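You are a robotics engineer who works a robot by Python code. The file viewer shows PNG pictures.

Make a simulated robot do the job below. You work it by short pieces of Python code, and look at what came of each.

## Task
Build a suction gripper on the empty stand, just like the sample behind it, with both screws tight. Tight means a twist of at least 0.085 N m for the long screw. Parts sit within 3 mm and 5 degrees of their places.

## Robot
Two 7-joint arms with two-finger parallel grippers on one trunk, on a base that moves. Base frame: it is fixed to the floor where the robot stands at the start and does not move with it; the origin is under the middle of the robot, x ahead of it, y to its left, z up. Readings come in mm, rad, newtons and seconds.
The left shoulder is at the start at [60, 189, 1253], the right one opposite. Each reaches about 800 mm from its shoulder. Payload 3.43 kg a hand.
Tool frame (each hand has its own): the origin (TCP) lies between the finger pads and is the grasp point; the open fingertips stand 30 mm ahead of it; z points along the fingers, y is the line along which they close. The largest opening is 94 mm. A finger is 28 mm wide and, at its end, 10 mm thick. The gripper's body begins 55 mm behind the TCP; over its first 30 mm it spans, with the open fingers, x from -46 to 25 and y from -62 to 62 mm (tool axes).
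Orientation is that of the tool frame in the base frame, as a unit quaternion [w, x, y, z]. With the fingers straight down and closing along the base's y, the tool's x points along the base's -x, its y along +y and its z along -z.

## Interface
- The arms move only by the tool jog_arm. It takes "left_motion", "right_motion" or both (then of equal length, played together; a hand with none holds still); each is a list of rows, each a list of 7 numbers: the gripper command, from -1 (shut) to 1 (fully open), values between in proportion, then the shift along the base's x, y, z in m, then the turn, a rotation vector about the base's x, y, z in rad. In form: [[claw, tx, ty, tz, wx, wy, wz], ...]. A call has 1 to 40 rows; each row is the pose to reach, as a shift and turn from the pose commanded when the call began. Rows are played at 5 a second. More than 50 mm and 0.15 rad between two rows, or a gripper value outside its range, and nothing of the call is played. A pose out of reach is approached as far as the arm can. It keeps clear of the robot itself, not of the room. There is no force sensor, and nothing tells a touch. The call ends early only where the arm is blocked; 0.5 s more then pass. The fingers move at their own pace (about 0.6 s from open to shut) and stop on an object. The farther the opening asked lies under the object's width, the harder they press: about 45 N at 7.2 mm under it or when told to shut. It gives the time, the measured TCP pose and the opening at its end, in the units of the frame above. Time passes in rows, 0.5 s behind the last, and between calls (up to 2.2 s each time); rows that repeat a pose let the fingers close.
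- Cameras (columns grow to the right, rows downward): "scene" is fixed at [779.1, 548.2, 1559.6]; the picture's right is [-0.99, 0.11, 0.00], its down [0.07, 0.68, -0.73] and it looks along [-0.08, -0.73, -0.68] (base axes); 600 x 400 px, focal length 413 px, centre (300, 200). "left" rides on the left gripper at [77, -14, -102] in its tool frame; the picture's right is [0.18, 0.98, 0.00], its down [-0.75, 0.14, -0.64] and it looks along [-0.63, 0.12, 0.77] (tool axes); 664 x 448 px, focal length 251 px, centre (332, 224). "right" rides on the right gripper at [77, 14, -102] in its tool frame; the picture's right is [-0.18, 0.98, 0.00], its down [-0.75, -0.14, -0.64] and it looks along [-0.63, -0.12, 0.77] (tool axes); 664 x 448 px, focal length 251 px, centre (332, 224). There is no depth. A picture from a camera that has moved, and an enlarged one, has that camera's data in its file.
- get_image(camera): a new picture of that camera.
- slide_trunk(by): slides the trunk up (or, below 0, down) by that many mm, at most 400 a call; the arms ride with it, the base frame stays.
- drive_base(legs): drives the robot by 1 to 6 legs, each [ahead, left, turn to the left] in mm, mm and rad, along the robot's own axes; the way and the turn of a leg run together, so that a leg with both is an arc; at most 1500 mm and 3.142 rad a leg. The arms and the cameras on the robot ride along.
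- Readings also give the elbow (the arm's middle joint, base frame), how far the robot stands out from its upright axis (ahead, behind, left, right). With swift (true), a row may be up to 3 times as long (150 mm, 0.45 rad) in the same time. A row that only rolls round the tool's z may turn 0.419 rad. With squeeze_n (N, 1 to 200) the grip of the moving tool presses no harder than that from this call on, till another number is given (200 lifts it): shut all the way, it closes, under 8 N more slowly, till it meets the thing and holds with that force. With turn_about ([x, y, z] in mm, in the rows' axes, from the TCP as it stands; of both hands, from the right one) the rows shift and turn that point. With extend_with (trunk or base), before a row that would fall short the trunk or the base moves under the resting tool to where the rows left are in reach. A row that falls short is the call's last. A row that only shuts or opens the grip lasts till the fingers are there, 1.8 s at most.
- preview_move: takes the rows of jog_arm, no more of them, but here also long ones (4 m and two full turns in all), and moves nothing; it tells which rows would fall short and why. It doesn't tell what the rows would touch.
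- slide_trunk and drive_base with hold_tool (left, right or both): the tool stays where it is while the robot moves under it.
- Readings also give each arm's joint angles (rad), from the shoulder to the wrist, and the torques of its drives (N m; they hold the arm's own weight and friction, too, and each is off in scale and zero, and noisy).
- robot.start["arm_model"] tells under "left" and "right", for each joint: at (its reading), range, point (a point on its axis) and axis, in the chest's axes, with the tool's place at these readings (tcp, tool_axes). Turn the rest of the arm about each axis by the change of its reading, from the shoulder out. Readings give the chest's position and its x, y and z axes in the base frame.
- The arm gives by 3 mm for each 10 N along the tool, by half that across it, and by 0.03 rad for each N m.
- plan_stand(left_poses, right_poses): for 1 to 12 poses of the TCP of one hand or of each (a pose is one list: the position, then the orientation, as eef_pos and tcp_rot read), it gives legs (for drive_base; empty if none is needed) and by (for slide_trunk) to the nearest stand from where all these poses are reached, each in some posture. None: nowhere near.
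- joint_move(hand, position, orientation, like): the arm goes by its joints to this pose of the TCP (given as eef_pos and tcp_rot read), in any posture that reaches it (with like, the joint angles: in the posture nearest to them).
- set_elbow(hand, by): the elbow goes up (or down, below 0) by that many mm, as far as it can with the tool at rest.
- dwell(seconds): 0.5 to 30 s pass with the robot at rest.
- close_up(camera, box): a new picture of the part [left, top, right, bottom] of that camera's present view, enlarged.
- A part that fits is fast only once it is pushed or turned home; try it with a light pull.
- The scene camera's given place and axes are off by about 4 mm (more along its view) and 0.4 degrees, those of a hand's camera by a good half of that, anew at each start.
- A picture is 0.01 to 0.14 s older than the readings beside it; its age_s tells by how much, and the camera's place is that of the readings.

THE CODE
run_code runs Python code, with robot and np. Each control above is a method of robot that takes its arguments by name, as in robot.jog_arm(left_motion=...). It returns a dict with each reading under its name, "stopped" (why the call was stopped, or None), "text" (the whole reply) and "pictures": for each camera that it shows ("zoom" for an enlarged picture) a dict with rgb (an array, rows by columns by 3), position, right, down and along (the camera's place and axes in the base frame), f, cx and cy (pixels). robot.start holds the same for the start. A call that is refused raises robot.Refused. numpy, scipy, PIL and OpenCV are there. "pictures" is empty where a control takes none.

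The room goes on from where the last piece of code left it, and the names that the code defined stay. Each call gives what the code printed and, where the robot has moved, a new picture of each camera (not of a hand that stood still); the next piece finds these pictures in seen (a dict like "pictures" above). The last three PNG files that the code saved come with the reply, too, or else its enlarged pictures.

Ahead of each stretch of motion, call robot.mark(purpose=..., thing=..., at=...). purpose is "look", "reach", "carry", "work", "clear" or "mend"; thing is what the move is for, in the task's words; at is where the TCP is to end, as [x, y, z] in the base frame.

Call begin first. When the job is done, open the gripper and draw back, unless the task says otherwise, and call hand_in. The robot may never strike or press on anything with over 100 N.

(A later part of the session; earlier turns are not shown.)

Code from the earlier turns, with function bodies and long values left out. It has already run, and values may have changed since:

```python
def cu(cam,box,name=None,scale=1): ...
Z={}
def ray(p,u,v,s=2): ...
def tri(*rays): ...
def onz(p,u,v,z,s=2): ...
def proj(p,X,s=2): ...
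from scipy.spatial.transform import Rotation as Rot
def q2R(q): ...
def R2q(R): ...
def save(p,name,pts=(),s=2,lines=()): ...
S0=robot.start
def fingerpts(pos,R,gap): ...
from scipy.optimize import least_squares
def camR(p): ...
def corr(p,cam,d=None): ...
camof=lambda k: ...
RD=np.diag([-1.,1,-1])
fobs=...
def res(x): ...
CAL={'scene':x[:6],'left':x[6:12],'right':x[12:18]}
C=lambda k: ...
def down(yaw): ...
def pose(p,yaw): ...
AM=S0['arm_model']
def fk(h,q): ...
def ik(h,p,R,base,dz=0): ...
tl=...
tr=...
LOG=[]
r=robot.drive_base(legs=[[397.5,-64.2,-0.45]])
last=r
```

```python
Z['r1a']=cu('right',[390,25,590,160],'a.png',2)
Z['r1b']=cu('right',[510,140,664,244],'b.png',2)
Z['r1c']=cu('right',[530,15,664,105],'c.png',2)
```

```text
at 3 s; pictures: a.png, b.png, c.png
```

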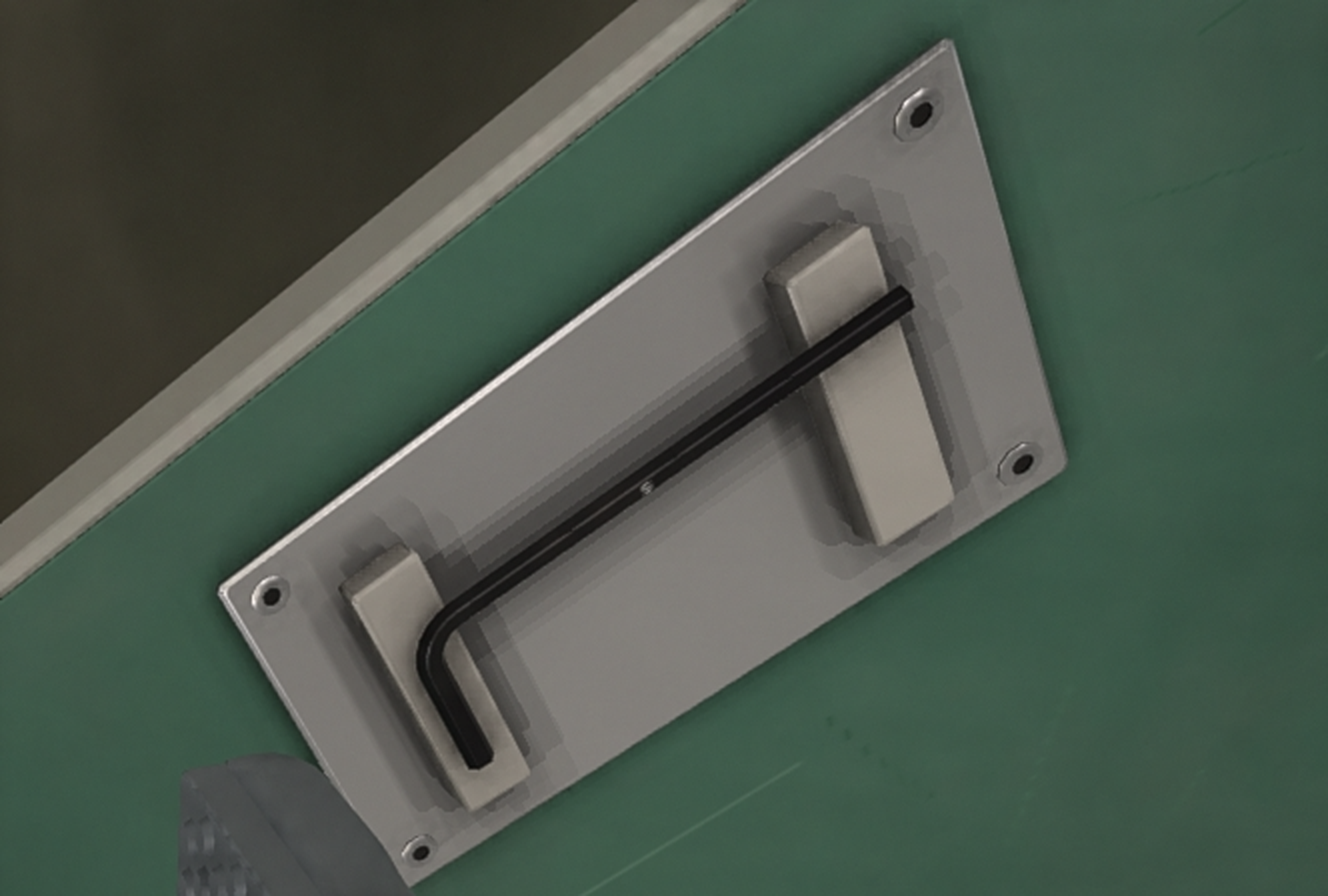

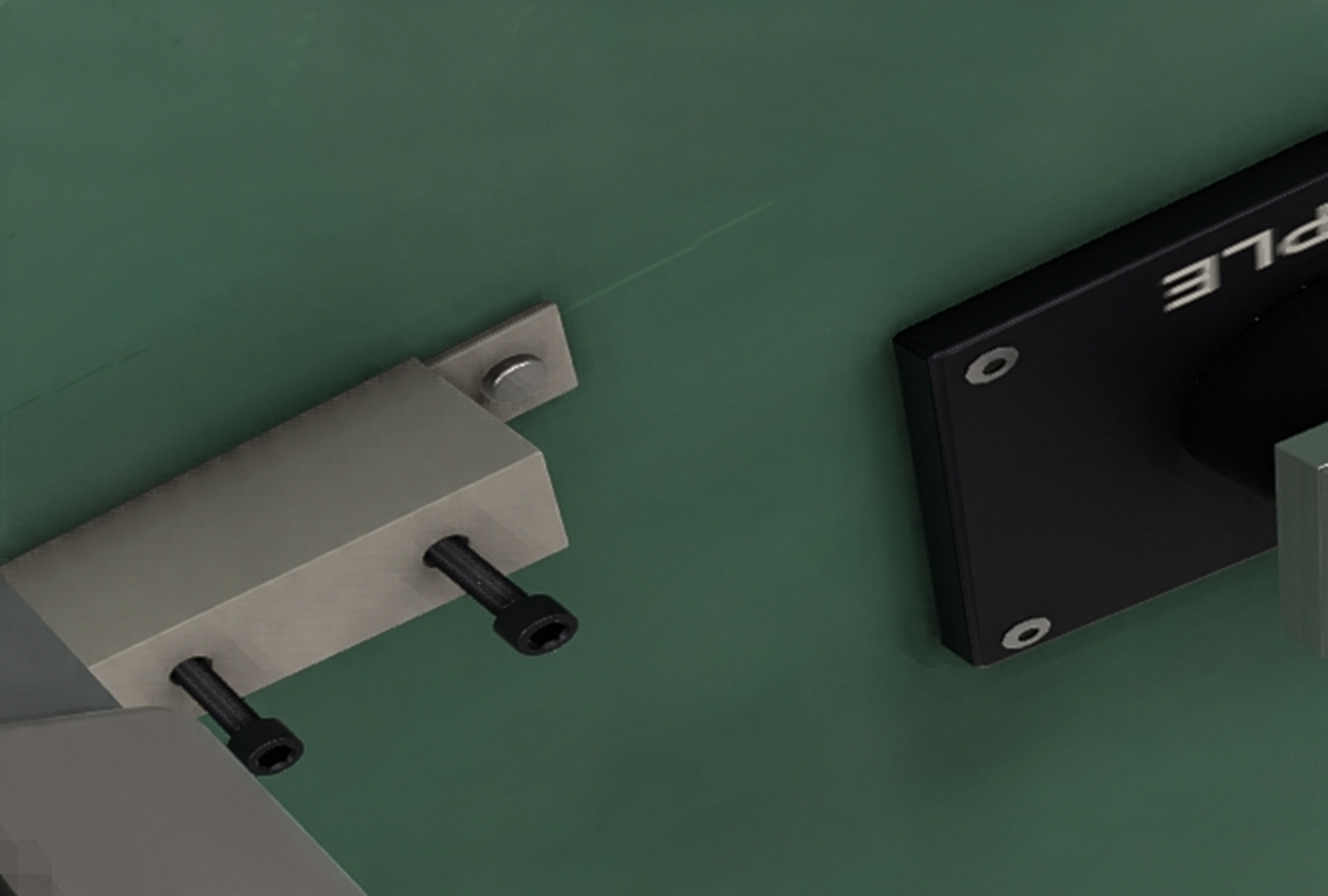

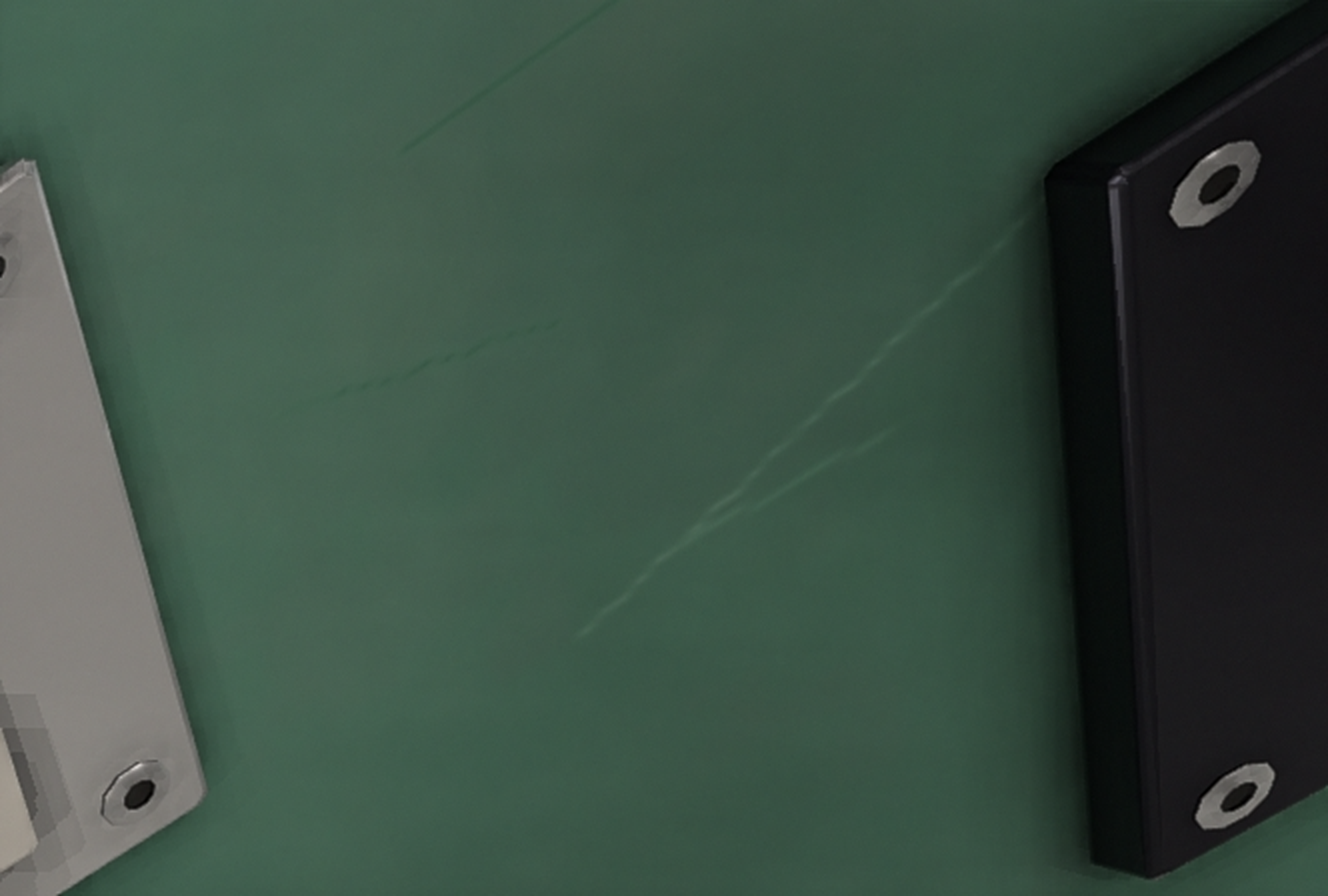

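```python
from scipy.sparse import lil_matrix
def mount(h):
    s=-1 if h=='left' else 1; a=np.radians(10.6)*s; b=np.radians(39.9)
    rt=np.array([-np.sin(a),np.cos(a),0]); u=np.array([np.cos(a),np.sin(a),0])
    al=-u*np.sin(b)+np.array([0,0,np.cos(b)]); dn=np.cross(al,rt)
    return np.array([76.8,14.2*s,-102.2]),np.column_stack([rt,dn,al])
ST={}   # station -> dict(hand,p,R readings)
VS={}   # view -> station ('scene' for the fixed camera)
def station(name,h,r,p):
    mp,mR=mount(h); Rc=camR(p)@mR.T; pc=np.array(p['position'])-Rc@mp
    ST[name]=dict(h=h,p1=np.array(r[h+'_eef_pos']),R1=q2R(r[h+'_tcp_rot']),p2=pc,R2=Rc,gap=r[h+'_finger_gap'])
    ST[name]['p']=(ST[name]['p1']+pc)/2; ST[name]['R']=Rc
station('L0','left',S0,Z['l_f']);station('R0','right',S0,Z['r_f']);station('L1','left',last,Z['l1a']);station('R1','right',last,Z['r1a'])
for k in Z: VS[k]='L1' if k.startswith('l1') else 'R1' if k.startswith('r1') else 'L0' if k[0]=='l' else 'R0' if k[0]=='r' else 'scene'
OB={
'kA':dict(key=(1004,195),r_key=(235,507),r1a=(271,596)),'kB':dict(key=(1114,444),r_key=(942,362),r1a=(921,114)),'kC':dict(key=(748,223),r1a=(421,852)),'kD':dict(key=(840,476),r1a=(1022,463),r1c=(139,794)),
'sA':dict(stand=(533,202),key=(907,709),r1c=(1219,185)),'sB':dict(stand=(637,492),l_stand=(8,208)),'sC':dict(stand=(181,245),key=(570,750),r1c=(1238,797)),'sD':dict(stand=(261,541),l_stand=(260,518)),
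'mA':dict(sample=(775,473),lsample=(46,135),l1a=(365,360),r1b=(993,365)),'mB':dict(sample=(813,764),lsample=(537,161),l1a=(867,152)),'mC':dict(sample=(412,517),r1b=(1027,633)),'mD':dict(lsample=(729,374),l1a=(1071,575)),
'pB':dict(sample=(702,488),lsample=(281,556),l1a=(870,418)),'pD':dict(sample=(439,518),lsample=(443,684),l1a=(1039,737)),'pA':dict(sample=(662,148),l1a=(141,693)),
'aB':dict(sample=(721,574),lsample=(332,351),l1a=(764,356)),'aD':dict(sample=(462,604),lsample=(478,488)),'aA':dict(l1a=(412,495),r1b=(1322,466)),
'hB':dict(key=(205,429),l1b=(691,337),r1b=(542,452)),'hD':dict(key=(97,443),l1b=(918,584),r1b=(569,544)),'hA':dict(key=(173,260),l1b=(167,595)),'hC':dict(key=(68,272),l1b=(413,811)),
'scr2':dict(key=(136,311),l1b=(495,611),r1b=(549,633)),'scr1':dict(key=(118,217),l1b=(195,751),r1b=(275,757)),
'cupA':dict(cups=(493,162),l1c=(100,852)),'cupB':dict(cups=(831,265),l1c=(183,638)),'cupC':dict(cups=(301,672),l1c=(494,815)),
'ph1':dict(plate=(721,404),r_pl=(538,640),l1c=(971,212)),'ph2':dict(plate=(474,426),r_pl=(483,715),l1c=(915,396)),
'pc1':dict(plate=(960,256),r_pl=(496,571),l1c=(899,35)),'pc2':dict(plate=(962,519),r_pl=(695,550)),'pc3':dict(plate=(249,317),l1c=(770,570)),'pc4':dict(plate=(217,588),l1c=(974,521)),
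'ad1':dict(adapter=(790,491),r_pl=(617,143)),'ad2':dict(adapter=(678,744),r_pl=(828,203)),'ad3':dict(adapter=(416,658),r_pl=(623,349)),'ad4':dict(adapter=(541,414),r_pl=(418,295)),
'sp2':dict(sp2=(616,319),l_sp2=(686,543)),'t1':dict(sp2=(226,268),l_sp2=(316,588)),'t2':dict(sp2=(533,626),l_sp2=(824,445)),
'mcB':dict(sample=(635,361),lsample=(136,695),l1a=(794,592)),'mcD':dict(sample=(465,379),lsample=(253,774),l1a=(917,798)),
}
GR=[['kA','kB','kC','kD'],['sA','sB','sC','sD','mA','mB','mC','mD'],['pA','pB','pD'],['aA','aB','aD'],['hA','hB','hC','hD'],['ph1','ph2','pc1','pc2','pc3','pc4'],['ad1','ad2','ad3','ad4'],['cupA','cupB','cupC'],['t1','t2']]
FO=[(k,('L0','R0')[h],sx,sy,uv) for k,h,sx,sy,uv in fobs]
PT={}; FG=np.array([13.7,1.5,29.7])
def view(k,cal=None,st=None):
    p=Z[k]; s=VS[k]; cal=CAL if cal is None else cal
    if s=='scene': return corr(p,'scene',cal['scene'])
    h=ST[s]['h']; mp,mR=mount(h); d=cal[h]; T,R=(ST[s]['p'],ST[s]['R']) if st is None else st[s]
    q=dict(p); q['position']=T+R@(mp+mR@d[:3]); q['right'],q['down'],q['along']=(R@mR@Rot.from_rotvec(d[3:]).as_matrix()).T; return q
def BA(verbose=True):
    global CAL,FG
    names=[n for n in OB if len(OB[n])>1 or n in PT]; sn=list(ST)
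    for n in names:
        if n not in PT: PT[n]=tri(*[ray(view(k),*uv) for k,uv in OB[n].items()])[0]
    used=sorted({k for n in names for k in OB[n]}|{f[0] for f in FO})
    def unpack(x):
        cal={'scene':x[:6],'left':x[6:12],'right':x[12:18]}; fg=x[18:21]; o=21; st={}
        for s in sn: st[s]=(ST[s]['p1']+x[o:o+3],Rot.from_rotvec(x[o+3:o+6]).as_matrix()@ST[s]['R1']); o+=6
        return cal,fg,st,dict(zip(names,x[o:].reshape(-1,3)))
    def f(x,lab=None):
        cal,fg,st,X=unpack(x); P={k:view(k,cal,st) for k in used}; r=[]
        for n in names:
            for k,uv in OB[n].items():
                e=(proj(P[k],X[n])-uv); r+=list(e/1.3)
                if lab is not None and np.abs(e).max()>2.6: lab.append((n,k,e.round(1).tolist()))
        for k,s,sx,sy,uv in FO:
            e=proj(P[k],st[s][0]+st[s][1]@[fg[0]*sx,sy*(ST[s]['gap']/2+fg[1]),fg[2]])-uv; r+=list(e/2.5)
            if lab is not None and np.abs(e).max()>4: lab.append(('f',k,sx,sy,e.round(1).tolist()))
        for g in GR:
            z=np.array([X[n][2] for n in g if n in X]); r+=list((z-z.mean())/0.1)
        for s in sn:
            for i in '12':
                r+=list((st[s][0]-ST[s]['p'+i])/1.0)+list(Rot.from_matrix(st[s][1]@ST[s]['R'+i].T).as_rotvec()/0.002)
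        r+=list(cal['scene']/[4,4,6,.007,.007,.007])+list(cal['left']/[2.5,2.5,2.5,.004,.004,.004])+list(cal['right']/[2.5,2.5,2.5,.004,.004,.004])
        r+=list((fg-[13.5,2,30])/[1,2,.7]); return np.array(r)
    x0=np.r_[CAL['scene'],CAL['left'],CAL['right'],FG,np.ravel([np.r_[ST[s]['p']-ST[s]['p1'],Rot.from_matrix(ST[s]['R']@ST[s]['R1'].T).as_rotvec()] for s in sn]),np.ravel([PT[n] for n in names])]
    s=least_squares(f,x0,loss='soft_l1',f_scale=2,x_scale='jac',max_nfev=15)
    CAL,FG,st,X=unpack(s.x); PT.update(X)
    for k in sn: ST[k]['p'],ST[k]['R']=st[k]
    lab=[];f(s.x,lab)
    if verbose:
        print('cost',round(s.cost,1),'dof',len(s.fun)-len(s.x),'outliers',lab); print({k:np.round(v,4).tolist() for k,v in CAL.items()},FG)
        for k in sn: print(k,ST[k]['p'],ST[k]['p1']-ST[k]['p'],ST[k]['p2']-ST[k]['p'],1000*Rot.from_matrix(ST[k]['R1']@ST[k]['R'].T).as_rotvec(),1000*Rot.from_matrix(ST[k]['R2']@ST[k]['R'].T).as_rotvec())
import time;t0=time.time();BA();print(time.time()-t0)
for n in PT: print(n,PT[n])
```

```text
cost 78.8 dof 167 outliers [('aB', 'lsample', [1.5, -5.1]), ('aD', 'lsample', [0.9, -3.7]), ('aA', 'r1b', [3.0, 16.8]), ('mcD', 'sample', [0.7, 2.7])]
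{'scene': [-2.7654, 5.2152, 3.6916, 0.0024, -0.0055, -0.0004], 'left': [-0.1658, -0.5118, 0.3699, -0.0006, 0.001, 0.0065], 'right': [-1.4403, 2.1774, 2.6972, -0.0029, 0.0033, -0.0007]} [13.61  1.21 29.78]
L0 [ 477.91  165.42 1035.73] [ 0.39  0.78 -0.33] [-0.54 -1.23  0.68] [-0.65 -0.25 -0.76] [ 0.9  -0.13  0.99]
R0 [ 322.55 -433.56 1083.92] [ 0.15  0.16 -0.32] [-0.29  0.01 -0.23] [-0.04 -1.11 -0.3 ] [ 0.62  0.2  -0.47]
L1 [ 869.23 -204.75 1035.81] [-0.73  0.65 -0.41] [ 1.44 -0.72 -0.51] [0.32 0.65 0.95] [-1.89  0.29  0.53]
R1 [ 471.48 -678.84 1083.68] [ 0.22  0.04 -0.18] [-0.25  0.27  1.22] [ 0.8   1.47 -0.33] [-0.64  0.15 -0.46]
7.40946626663208
kA [ 576.27 -587.71  825.1 ]
kB [ 565.71 -464.21  825.12]
kC [ 650.04 -581.23  825.1 ]
kD [ 639.51 -457.84  825.11]
sA [ 636.71 -351.64  830.99]
sB [ 627.82 -248.27  830.95]
sC [ 720.33 -344.5   831.  ]
sD [ 711.41 -241.29  830.94]
mA [ 858.88 -372.91  831.  ]
mB [ 850.25 -269.55  830.91]
mC [ 943.   -365.51  830.97]
mD [ 933.97 -262.49  830.92]
pB [ 864.94 -258.8   918.26]
pD [ 918.37 -254.42  918.26]
pA [ 875.29 -381.93  918.24]
aB [ 866.45 -287.19  871.21]
aD [ 921.79 -283.96  871.15]
aA [ 872.13 -354.91  870.95]
hB [ 804.12 -455.72  853.89]
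hD [ 831.58 -453.58  853.93]
hA [ 810.69 -534.88  853.91]
hC [ 838.15 -532.56  853.9 ]
scr2 [ 819.12 -472.36  880.06]
scr1 [ 822.79 -516.37  880.01]
cupA [1010.38 -179.11  839.96]
cupB [ 940.4  -143.07  839.95]
cupC [1030.34  -49.82  839.96]
ph1 [887.32  54.44 828.96]
ph2 [929.24  54.32 828.94]
pc1 [846.48  27.81 828.9 ]
pc2 [846.46  81.13 828.89]
pc3 [969.84  27.71 828.92]
pc4 [969.9   81.29 828.91]
ad1 [659.79 -16.85 832.81]
ad2 [691.41  42.79 832.76]
ad3 [740.67  16.89 832.78]
ad4 [708.67 -43.08 832.75]
sp2 [594.14 217.25 863.45]
t1 [641.12 181.22 819.29]
t2 [606.92 241.81 819.28]
mcB [ 875.6  -269.5   942.88]
mcD [ 909.69 -266.97  942.67]
at 3 s; pictures: none, as the robot has not moved
```

```python
for n in ('aA','aB','aD'): OB.pop(n); PT.pop(n)
GR=[g for g in GR if 'aA' not in g]
CMD={'left':[ST['L1']['p'].copy(),down(-0.4445),1.0],'right':[ST['R1']['p'].copy(),down(-0.4445),1.0]}
HIST=[]
G=lambda gap:float(np.clip(2*gap/94-1,-1,1))
def yawof(R): return np.degrees(np.arctan2(-R[0,1],R[1,1]))
def W(p,yaw=None,g=None,R=None): return (np.array(p,float),R if R is not None else (None if yaw is None else down(np.radians(yaw))),g)
def plan(h,wps,v=45,w=0.14,vend=10,blend=40):
    p,R,g=CMD[h]; K=[(p.copy(),R.copy(),g)]
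    for a,b,c in wps: K.append((a,K[-1][1] if b is None else b,K[-1][2] if c is None else c))
    rv=[np.zeros(3)]
    V=[np.r_[k[0],Rot.from_matrix(k[1]@R.T).as_rotvec(),k[2]] for k in K]
    pts=[V[0]]
    for i in range(1,len(V)-1):
        a=np.linalg.norm((V[i]-V[i-1])[:3]); b=np.linalg.norm((V[i+1]-V[i])[:3])
        A=V[i]+(V[i-1]-V[i])*min(.5,blend/max(a,1e-6)); B=V[i]+(V[i+1]-V[i])*min(.5,blend/max(b,1e-6))
        for t in np.linspace(0,1,9): pts.append((1-t)**2*A+2*t*(1-t)*V[i]+t*t*B)
    pts.append(V[-1]); pts=np.array(pts); d=np.diff(pts,axis=0)
    ds=np.maximum(np.maximum(np.linalg.norm(d[:,:3],axis=1)/v,np.linalg.norm(d[:,3:6],axis=1)/w),1e-6); S=np.r_[0,np.cumsum(ds)]; L=S[-1]
    n=1
    while True:
        st=np.minimum(np.minimum(1,0.4+0.3*np.arange(n)),(vend/v)+0.25*np.arange(n)[::-1])
        if st.sum()>=L: break
        n+=1
    ss=np.cumsum(st)*L/st.sum()
    out=np.column_stack([np.interp(ss,S,pts[:,j]) for j in range(7)])
    return [[float(o[6]),*((o[:3]-p)/1000).tolist(),*o[3:6].tolist()] for o in out]
def brief(r,hs=('left','right')):
    print('t',r['t'],'stopped',r['stopped'])
    for h in hs:
        R=q2R(r[h+'_tcp_rot']); print(h,'pos',r[h+'_eef_pos'],'-cmd',np.array(r[h+'_eef_pos'])-CMD[h][0],'rot-cmd',(1000*Rot.from_matrix(R@CMD[h][1].T).as_rotvec()).round(1),'yaw',round(yawof(R),2),'gap',r[h+'_finger_gap'],'\n   q',r[h+'_joint angles'],'tau',r[h+'_joint torques'])
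def jog(rows,quiet=False,**kw):
    global last
    n=max(len(v) for v in rows.values()); rows={h:v+[v[-1]]*(n-len(v)) for h,v in rows.items()}
    r=robot.jog_arm(**{h+'_motion':v for h,v in rows.items()},**kw); last=r
    for h,v in rows.items():
        e=v[-1]; CMD[h]=[CMD[h][0]+1000*np.array(e[1:4]),Rot.from_rotvec(e[4:7]).as_matrix()@CMD[h][1],e[0]]
    HIST.append((r,{h:[np.copy(c) for c in CMD[h]] for h in CMD},list(rows)))
    if not quiet: brief(r,list(rows))
    if r['stopped'] or 'short' in r['text']: print(r['text'])
    return r
def go(h,wps,sq=None,quiet=False,**kw):
    return jog({h:plan(h,wps,**kw)},quiet=quiet,**({} if sq is None else {'squeeze_n':sq}))
rows=plan('left',[W([790,-100,1010],-27),W([700,0,960],-28),W([700,0,895],-28)])
print(len(rows)); print(robot.preview_move(left_motion=rows)['text'])
robot.mark(purpose='reach',thing='adapter plate',at=[700,0,853])
r=jog({'left':rows}); print(r['text'])
```

```text
10
every row is in reach
t 7.0 stopped None
left pos [699.2, -1.0, 897.3] -cmd [-0.8 -1.   2.3] rot-cmd [ 2.9  3.4 -4.2] yaw -28.24 gap 93.8 
   q [0.463, 0.473, 0.998, 1.93, 0.01, -0.26, -0.522] tau [-0.24, -13.14, -7.21, 0.65, -0.01, 0.01, 0.03]
t: 7.0
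left_eef_pos: [699.2, -1.0, 897.3]
left_tcp_rot: [-0.002, 0.244, 0.97, 0.001]
left_finger_gap: 93.8
left_joint angles: [0.463, 0.473, 0.998, 1.93, 0.01, -0.26, -0.522]
left_joint torques: [-0.24, -13.14, -7.21, 0.65, -0.01, 0.01, 0.03]
left_elbow: [733.2, 2.5, 1373.8]
right_eef_pos: [471.8, -678.4, 1084.3]
right_tcp_rot: [-0.001, 0.222, 0.975, 0.001]
right_finger_gap: 93.8
right_joint angles: [0.75, 0.379, 0.291, 1.911, 0.0, 0.56, -0.75]
right_joint torques: [0.27, -7.84, -8.45, -2.9, 0.02, -0.03, -0.01]
right_elbow: [407.6, -516.4, 1499.9]
left joints allow a turn about the tool's z of: [2.443, -3.491]
trunk travel left (down, up): [-823.0, 167.0]
robot x, y, heading: [368.1, -148.6, -0.444]
stands out: [378.0, 247.0, 357.0, 495.0]
chest position: [367.4, -149.1, 1248.9]
chest axes: [[0.9028, -0.43, -0.0011], [0.43, 0.9028, 0.0003], [0.0008, -0.0008, 1.0]]
at 7 s; pictures: scene, left
```

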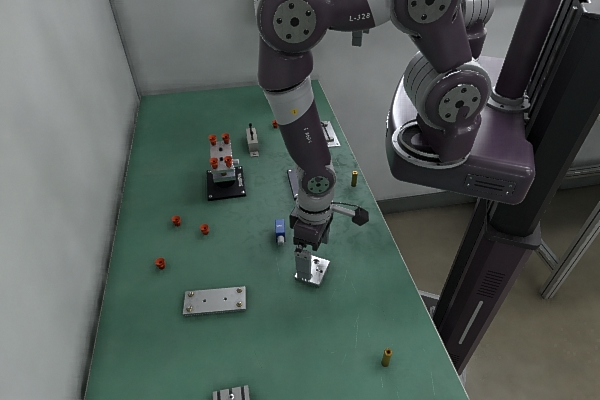

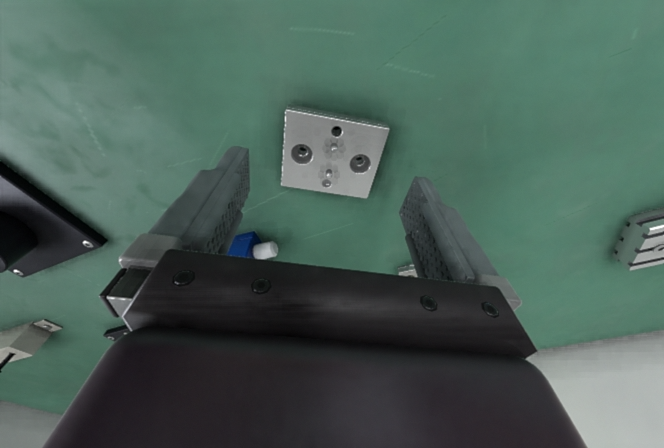

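```python
def shot(name,cam,box,st=None,fn=None,pts=(),lines=()):
    Z[name]=cu(cam,box)
    if cam=='scene': VS[name]='scene'
    else:
        if st not in ST: station(st,cam,last,Z[name])
        VS[name]=st
    if fn: save(view(name),fn,pts,lines=lines)
    return Z[name]
shot('l2a','left',[250,95,420,210],'L2','a.png')
shot('l2b','left',[0,180,290,376],'L2','b.png')
shot('s2a','scene',[260,213,360,290],None,'c.png')
```

```text
at 7 s; pictures: a.png, b.png, c.png
```

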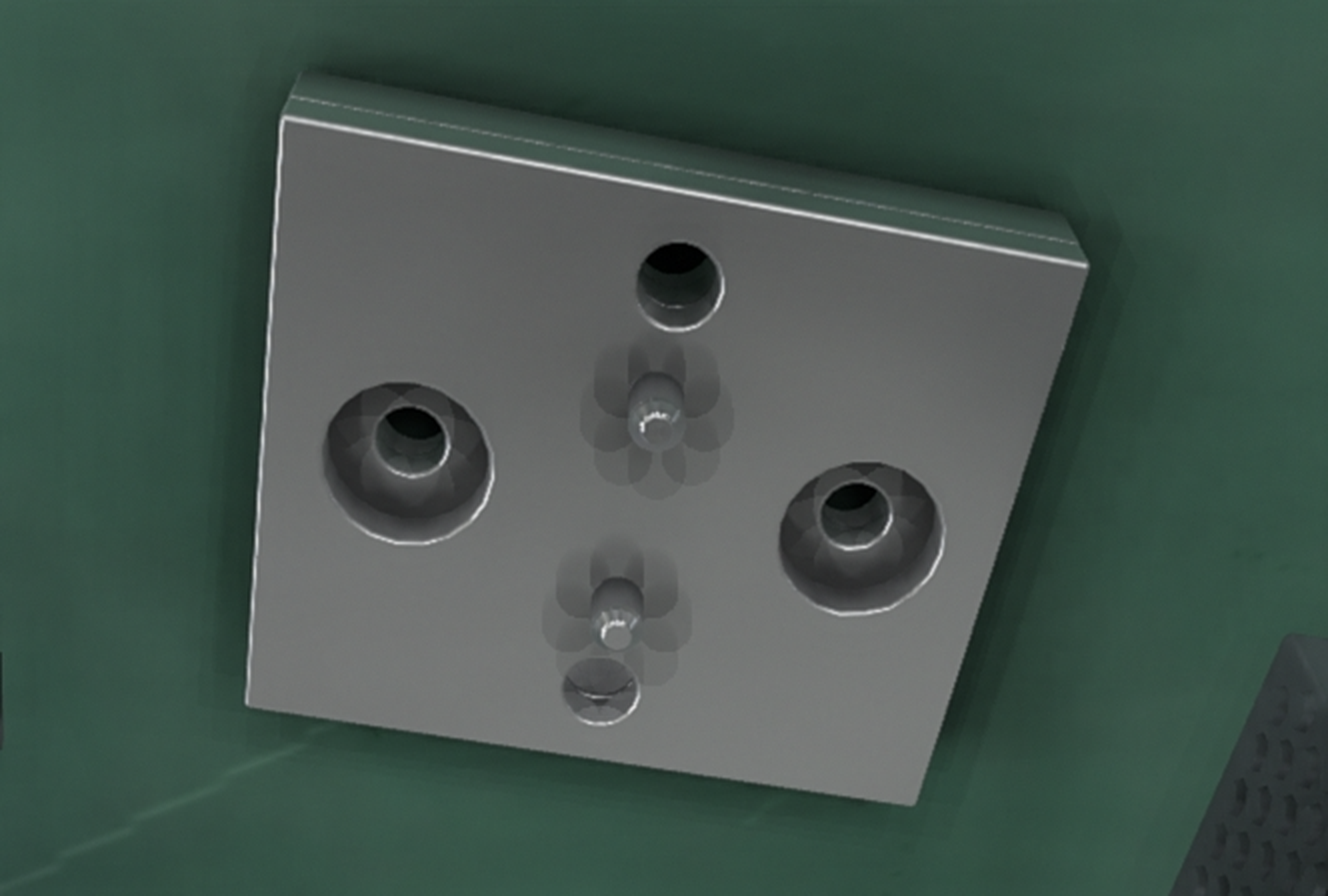

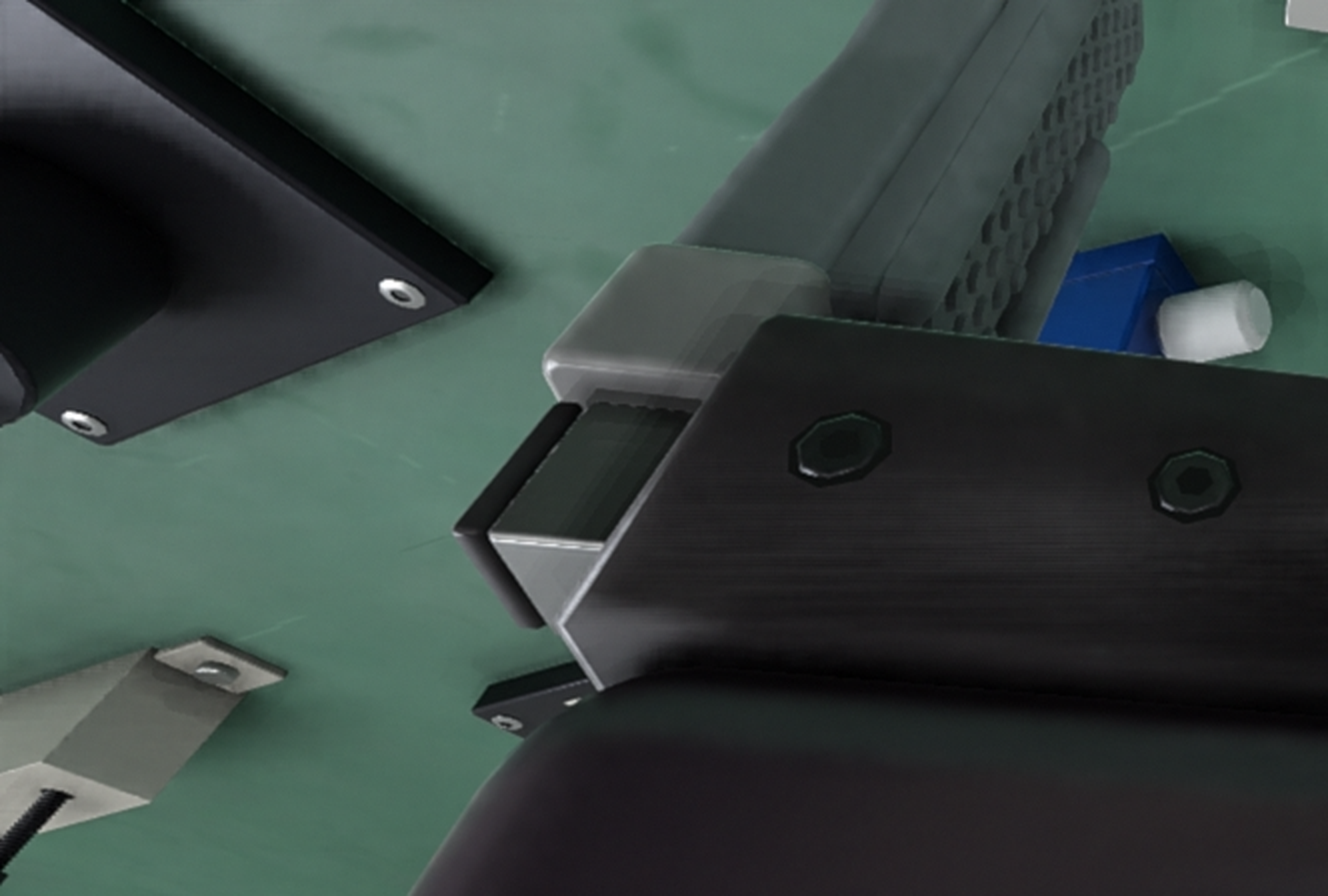

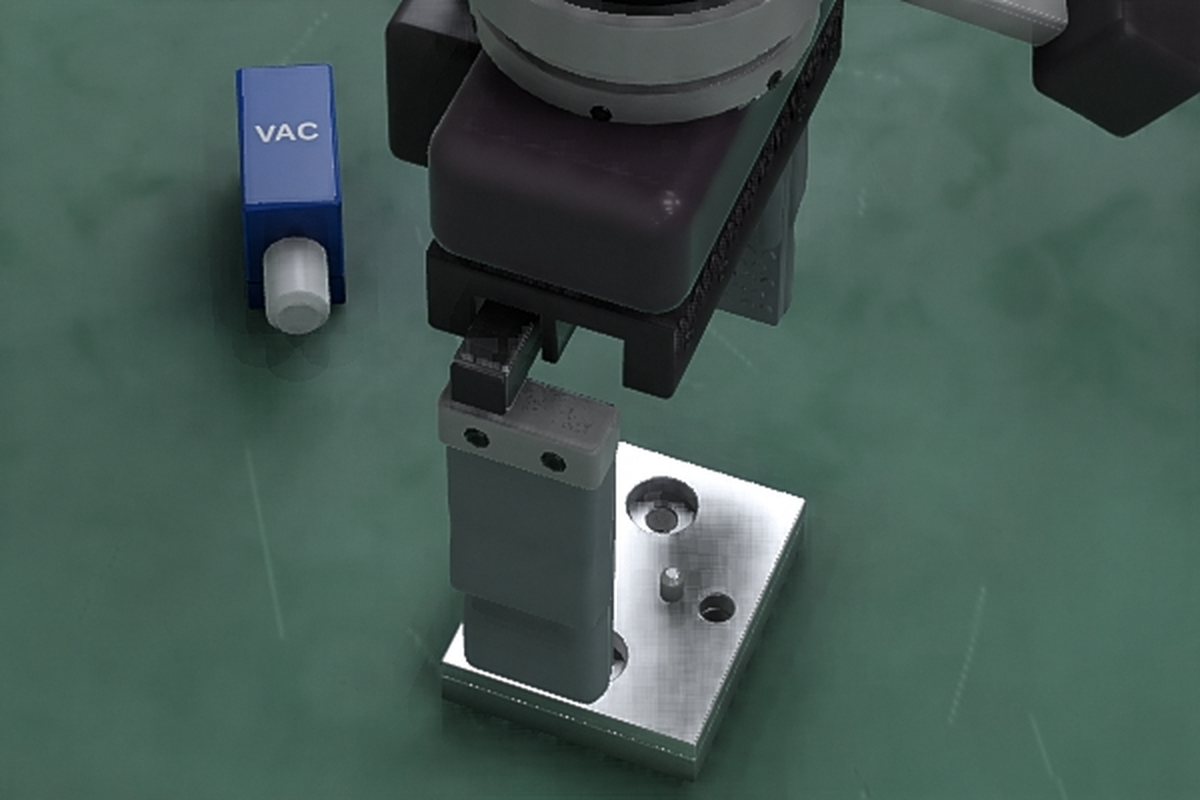

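```python
def add(k,**pts):
    for n,uv in pts.items(): OB.setdefault(n,{})[k]=uv
add('l2a',ad1=(283,117),ad2=(1089,265),ad3=(916,806),ad4=(246,705),ahn=(680,286),ahf=(601,690),cb1=(409,463),cb2=(861,538),apn=(657,431),apf=(616,637),ad1b=(302,72),ad2b=(1063,213))
add('l2b',sD=(400,295),sC=(82,424),mA=(505,724),hB=(44,763),hD=(149,802))
add('adapter',ahf=(514,542),ahn=(698,602),cb1=(642,497),cb2=(569,650),apf=(560,537),apn=(652,566),ad2b=(675,781))
add('r_pl',ahn=(694,196),ahf=(548,303),cb1=(554,232),cb2=(684,268),ad1b=(580,110),apn=(674,239),apf=(602,293))
FO+=[('s2a','L2',1,-1,(777,325))]+[('l2f','L2',*f[2:]) for f in FO[:0]]
GR[5]+=['ahn','ahf','cb1','cb2']; GR[-1]+=['ad1b','ad2b']; print(GR)
BA()
for n in ['ad1','ad2','ad3','ad4','ahn','ahf','cb1','cb2','apn','apf','ad1b','ad2b','t1','sA','sB','sC','sD','ph1','sp2','cupA']: print(n,PT[n])
```

```text
[['kA', 'kB', 'kC', 'kD'], ['sA', 'sB', 'sC', 'sD', 'mA', 'mB', 'mC', 'mD'], ['pA', 'pB', 'pD'], ['hA', 'hB', 'hC', 'hD'], ['ph1', 'ph2', 'pc1', 'pc2', 'pc3', 'pc4'], ['ad1', 'ad2', 'ad3', 'ad4', 'ahn', 'ahf', 'cb1', 'cb2'], ['cupA', 'cupB', 'cupC'], ['t1', 't2', 'ad1b', 'ad2b']]
cost 54.1 dof 211 outliers [('hB', 'l2b', [-2.6, -0.9]), ('apn', 'r_pl', [0.3, 3.4]), ('apf', 'r_pl', [-0.5, 3.7]), ('ad1b', 'r_pl', [-1.3, -2.8])]
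{'scene': [-1.6084, 4.4023, 4.4666, 0.002, -0.0065, 0.0002], 'left': [-0.1706, -0.6468, 0.4886, -0.0014, 0.0011, 0.0066], 'right': [-1.2822, 2.1081, 2.7618, -0.0033, 0.0023, -0.0008]} [13.6   1.18 29.76]
L0 [ 478.    165.33 1036.29] [ 0.3   0.87 -0.89] [-0.64 -1.14  0.12] [-0.95 -0.31  0.15] [ 0.6  -0.19  1.9 ]
R0 [ 322.56 -433.73 1083.7 ] [ 0.14  0.33 -0.1 ] [-0.3   0.18 -0.01] [-0.49 -0.95 -0.42] [ 0.17  0.36 -0.59]
L1 [ 868.99 -205.02 1035.71] [-0.49  0.92 -0.31] [ 1.69 -0.45 -0.41] [1.2  0.56 1.02] [-1.01  0.21  0.6 ]
R1 [ 471.54 -678.74 1083.78] [ 0.16 -0.06 -0.28] [-0.3   0.18  1.12] [ 1.24  1.11 -0.14] [-0.19 -0.21 -0.27]
L2 [699.14  -0.99 897.24] [ 0.06 -0.01  0.06] [-0.16 -0.81  0.51] [-0.65  0.69 -1.59] [-0.33 -0.43 -0.25]
ad1 [659.69 -17.71 832.81]
ad2 [691.34  41.91 832.76]
ad3 [740.44  16.02 832.78]
ad4 [708.43 -43.86 832.75]
ahn [682.44   8.56 832.79]
ahf [717.65 -10.34 832.77]
cb1 [690.11 -19.29 832.75]
cb2 [709.76  17.66 832.8 ]
apn [691.41   3.56 839.02]
apf [708.97  -5.86 839.32]
ad1b [659.5  -17.62 820.55]
ad2b [691.1   41.93 820.45]
t1 [641.02 181.07 820.48]
sA [ 636.63 -352.32  830.91]
sB [ 627.82 -248.72  830.91]
sC [ 720.11 -345.29  830.92]
sD [ 711.33 -241.86  830.91]
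ph1 [887.11  53.6  828.94]
sp2 [594.11 217.03 864.51]
cupA [1010.11 -179.65  840.22]
at 7 s; pictures: none, as the robot has not moved
```

```python
ERR={'left':ST['L2']['p']-CMD['left'][0],'right':np.zeros(3)}
robot.mark(purpose='reach',thing='adapter plate',at=[700,-1,853])
tp=np.array([700,-0.9,853.0])-ERR['left']
rows=plan('left',[W(tp,-27.9,G(80))],v=25,vend=6)
rows+=[[-1.0]+rows[-1][1:]]
r=jog({'left':rows})
shot('l3a','left',[220,90,460,252],'L3','a.png')
```

```text
t 9.1 stopped None
left pos [700.0, 1.5, 850.8] -cmd [-0.86  1.41  0.04] rot-cmd [ 5.3 -3.4  2.3] yaw -27.77 gap 67.5 
   q [0.469, 0.642, 1.042, 1.775, 0.014, -0.321, -0.524] tau [-0.68, -13.75, -6.73, 0.87, -0.05, 0.07, 0.01]
at 9 s; pictures: scene, left, a.png
```

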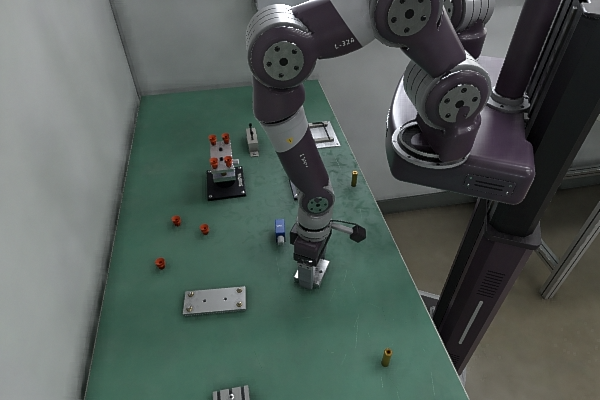

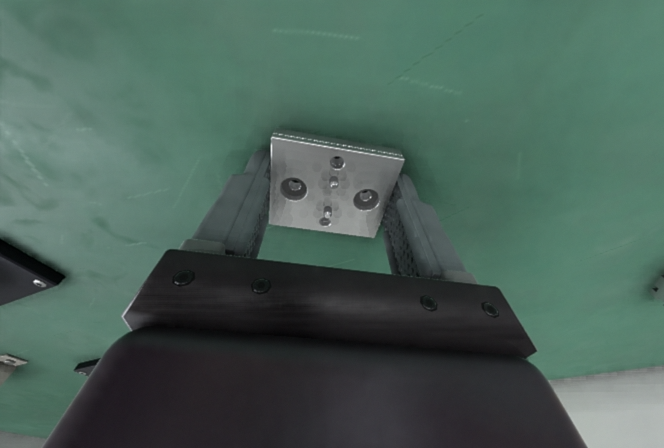

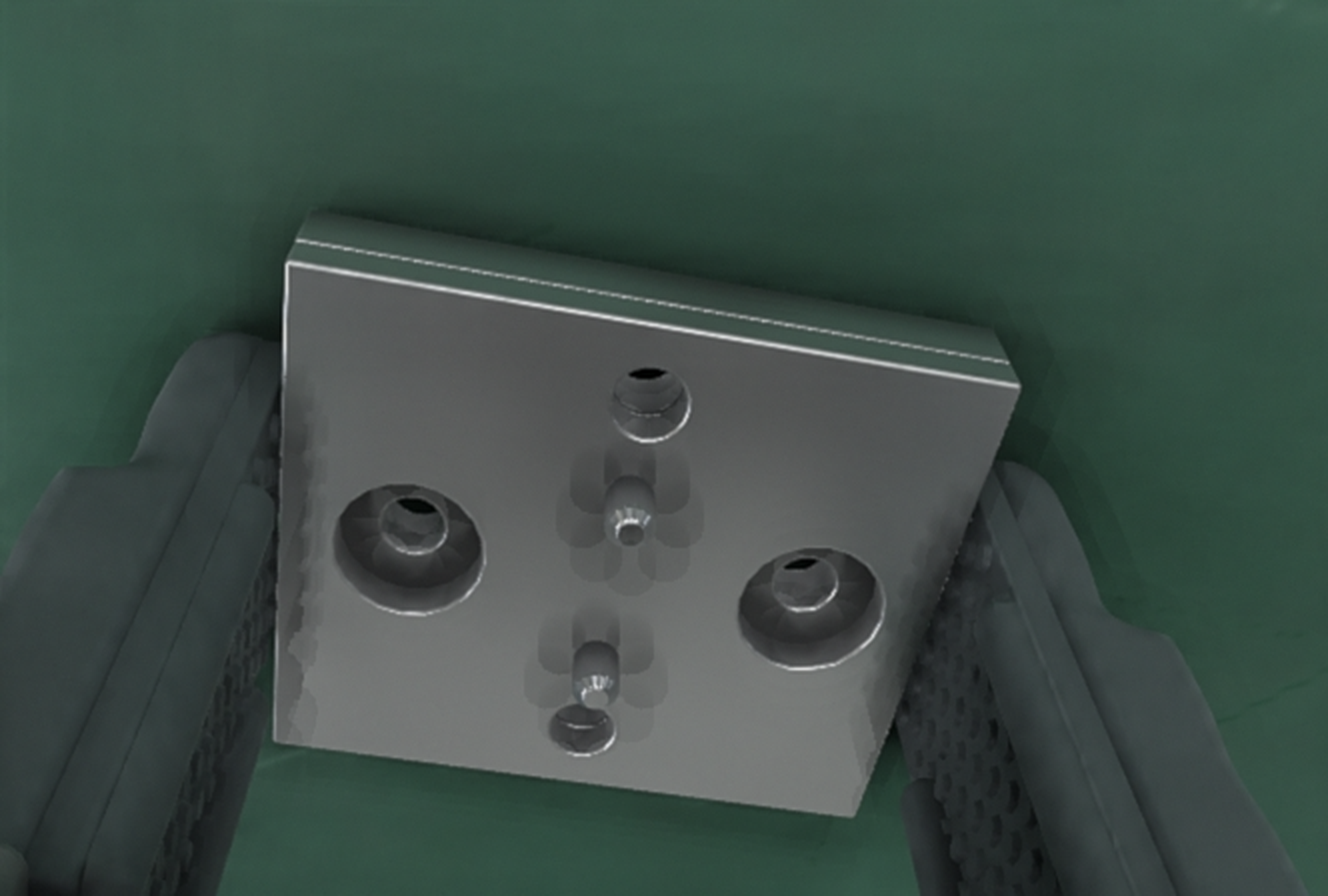

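```python
def frame(o,yaw): return np.array(o,float),Rot.from_euler('z',np.radians(yaw)).as_matrix()
c=np.mean([PT[n] for n in('ad1','ad2','ad3','ad4')],0); Ra=Rot.from_euler('z',np.radians(-28.05)).as_matrix()
MAD={n:Ra.T@(PT[n]-c) for n in ['ad1','ad2','ad3','ad4','ahn','ahf','cb1','cb2','apn','apf','ad1b','ad2b']}
for n in MAD: print(n,MAD[n])
def pnp(obs,o0,R0,tilt=0.02,zs=None):
    V={k:view(k) for k in {o[0] for o in obs}}
    def f(x):
        R=Rot.from_rotvec(x[3:]).as_matrix()@R0
        r=[(proj(V[k],o0+x[:3]+R@np.array(m))-uv)/1.3 for k,m,uv in obs]
        return np.r_[np.ravel(r),R[:2,2]/tilt,[] if zs is None else [x[2]/zs]]
    s=least_squares(f,np.zeros(6),x_scale=[1,1,1,.01,.01,.01]); R=Rot.from_rotvec(s.x[3:]).as_matrix()@R0
    print('pnp rms px',round(1.3*np.sqrt(np.mean(s.fun[:2*len(obs)]**2)),2),'o',o0+s.x[:3],'yaw',round(np.degrees(np.arctan2(R[1,0],R[0,0])),2),'zaxis',(R[:2,2]*1000).round(1))
    return o0+s.x[:3],R
ob=dict(ad1=(287,262),ad2=(1020,384),ad3=(854,818),ad4=(274,741),ahn=(651,404),cb1=(410,549),cb2=(811,608),apn=(629,533),apf=(593,698),ad1b=(311,209),ad2b=(993,328))
o,R=pnp([('l3a',MAD[n],uv) for n,uv in ob.items()],c,Ra,tilt=0.02)
s=ST['L3']; print(s['p1'],s['p2'],1000*Rot.from_matrix(s['R1']@s['R2'].T).as_rotvec())
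inh=s['R'].T@(o-s['p']); Rinh=s['R'].T@R; print('in hand',inh,1000*Rot.from_matrix(Rinh@RD).as_rotvec())
SC=np.mean([PT[n] for n in('sA','sB','sC','sD')],0); v=PT['sC']-PT['sA']+PT['sD']-PT['sB']; v2=PT['sB']-PT['sA']+PT['sD']-PT['sC']
SY=(np.degrees(np.arctan2(v[1],v[0]))+np.degrees(np.arctan2(-v2[0],v2[1])))/2; print(SC,SY)
robot.mark(purpose='carry',thing='adapter plate',at=[674,-297,892])
r=go('left',[W([700,-5,925],-25),W([676,-280,935],4),W([SC[0],SC[1],912],SY)],blend=45)
```

```text
ad1 [-27.65 -33.77   0.04]
ad2 [-27.75  33.73  -0.01]
ad3 [27.75 33.96  0.  ]
ad4 [ 27.66 -33.93  -0.02]
ahn [-19.93   0.11   0.01]
ahf [20.03 -0.01 -0.  ]
cb1 [ -0.07 -20.86  -0.02]
cb2 [-0.1  20.99  0.02]
apn [-9.66 -0.09  6.25]
apf [10.27 -0.14  6.54]
ad1b [-27.86 -33.78 -12.23]
ad2b [-27.98  33.64 -12.32]
pnp rms px 0.85 o [700.21   0.2  832.92] yaw -27.69 zaxis [-8.6 -4.3]
[700.    1.5 850.8] [699.32  -0.03 852.07] [-1.03 -0.49  2.25]
in hand [-0.74 -0.35 18.51] [-0.85 -5.94 -3.59]
[ 673.97 -297.05  830.91] 4.807926225216752
t 11.8 stopped None
left pos [672.2, -294.2, 910.9] -cmd [-1.77  2.85 -1.1 ] rot-cmd [-0.2  4.  -3.9] yaw 4.59 gap 67.5 
   q [-0.593, 0.641, 0.709, 1.627, 0.019, 0.166, 1.098] tau [-0.22, -18.96, -11.01, -1.04, -0.04, -0.07, -0.04]
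at 12 s; pictures: scene, left
```

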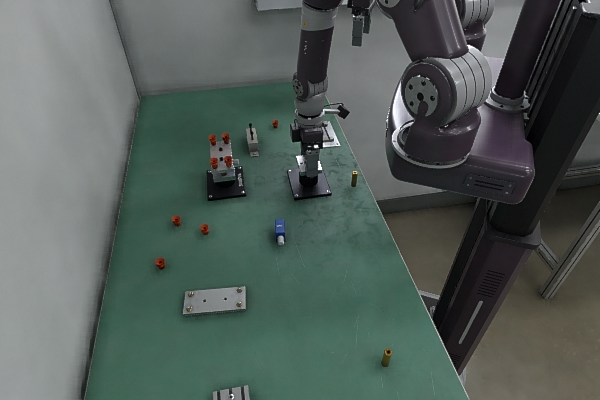

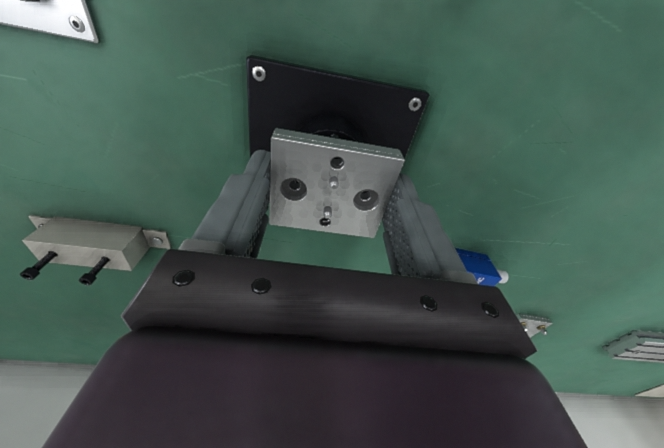

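```python
shot('l4a','left',[190,45,490,247],'L4','a.png')
shot('l4b','left',[0,0,440,297],'L4','b.png')
shot('s4a','scene',[260,138,360,205],None,'c.png')
print(Z['l4a']['position'],seen['left']['position'],Z['l4a']['age_s'])
```

```text
[ 597.3 -315.5 1014.1] [ 597.3 -315.5 1014.1] 0.114
at 12 s; pictures: a.png, b.png, c.png
```

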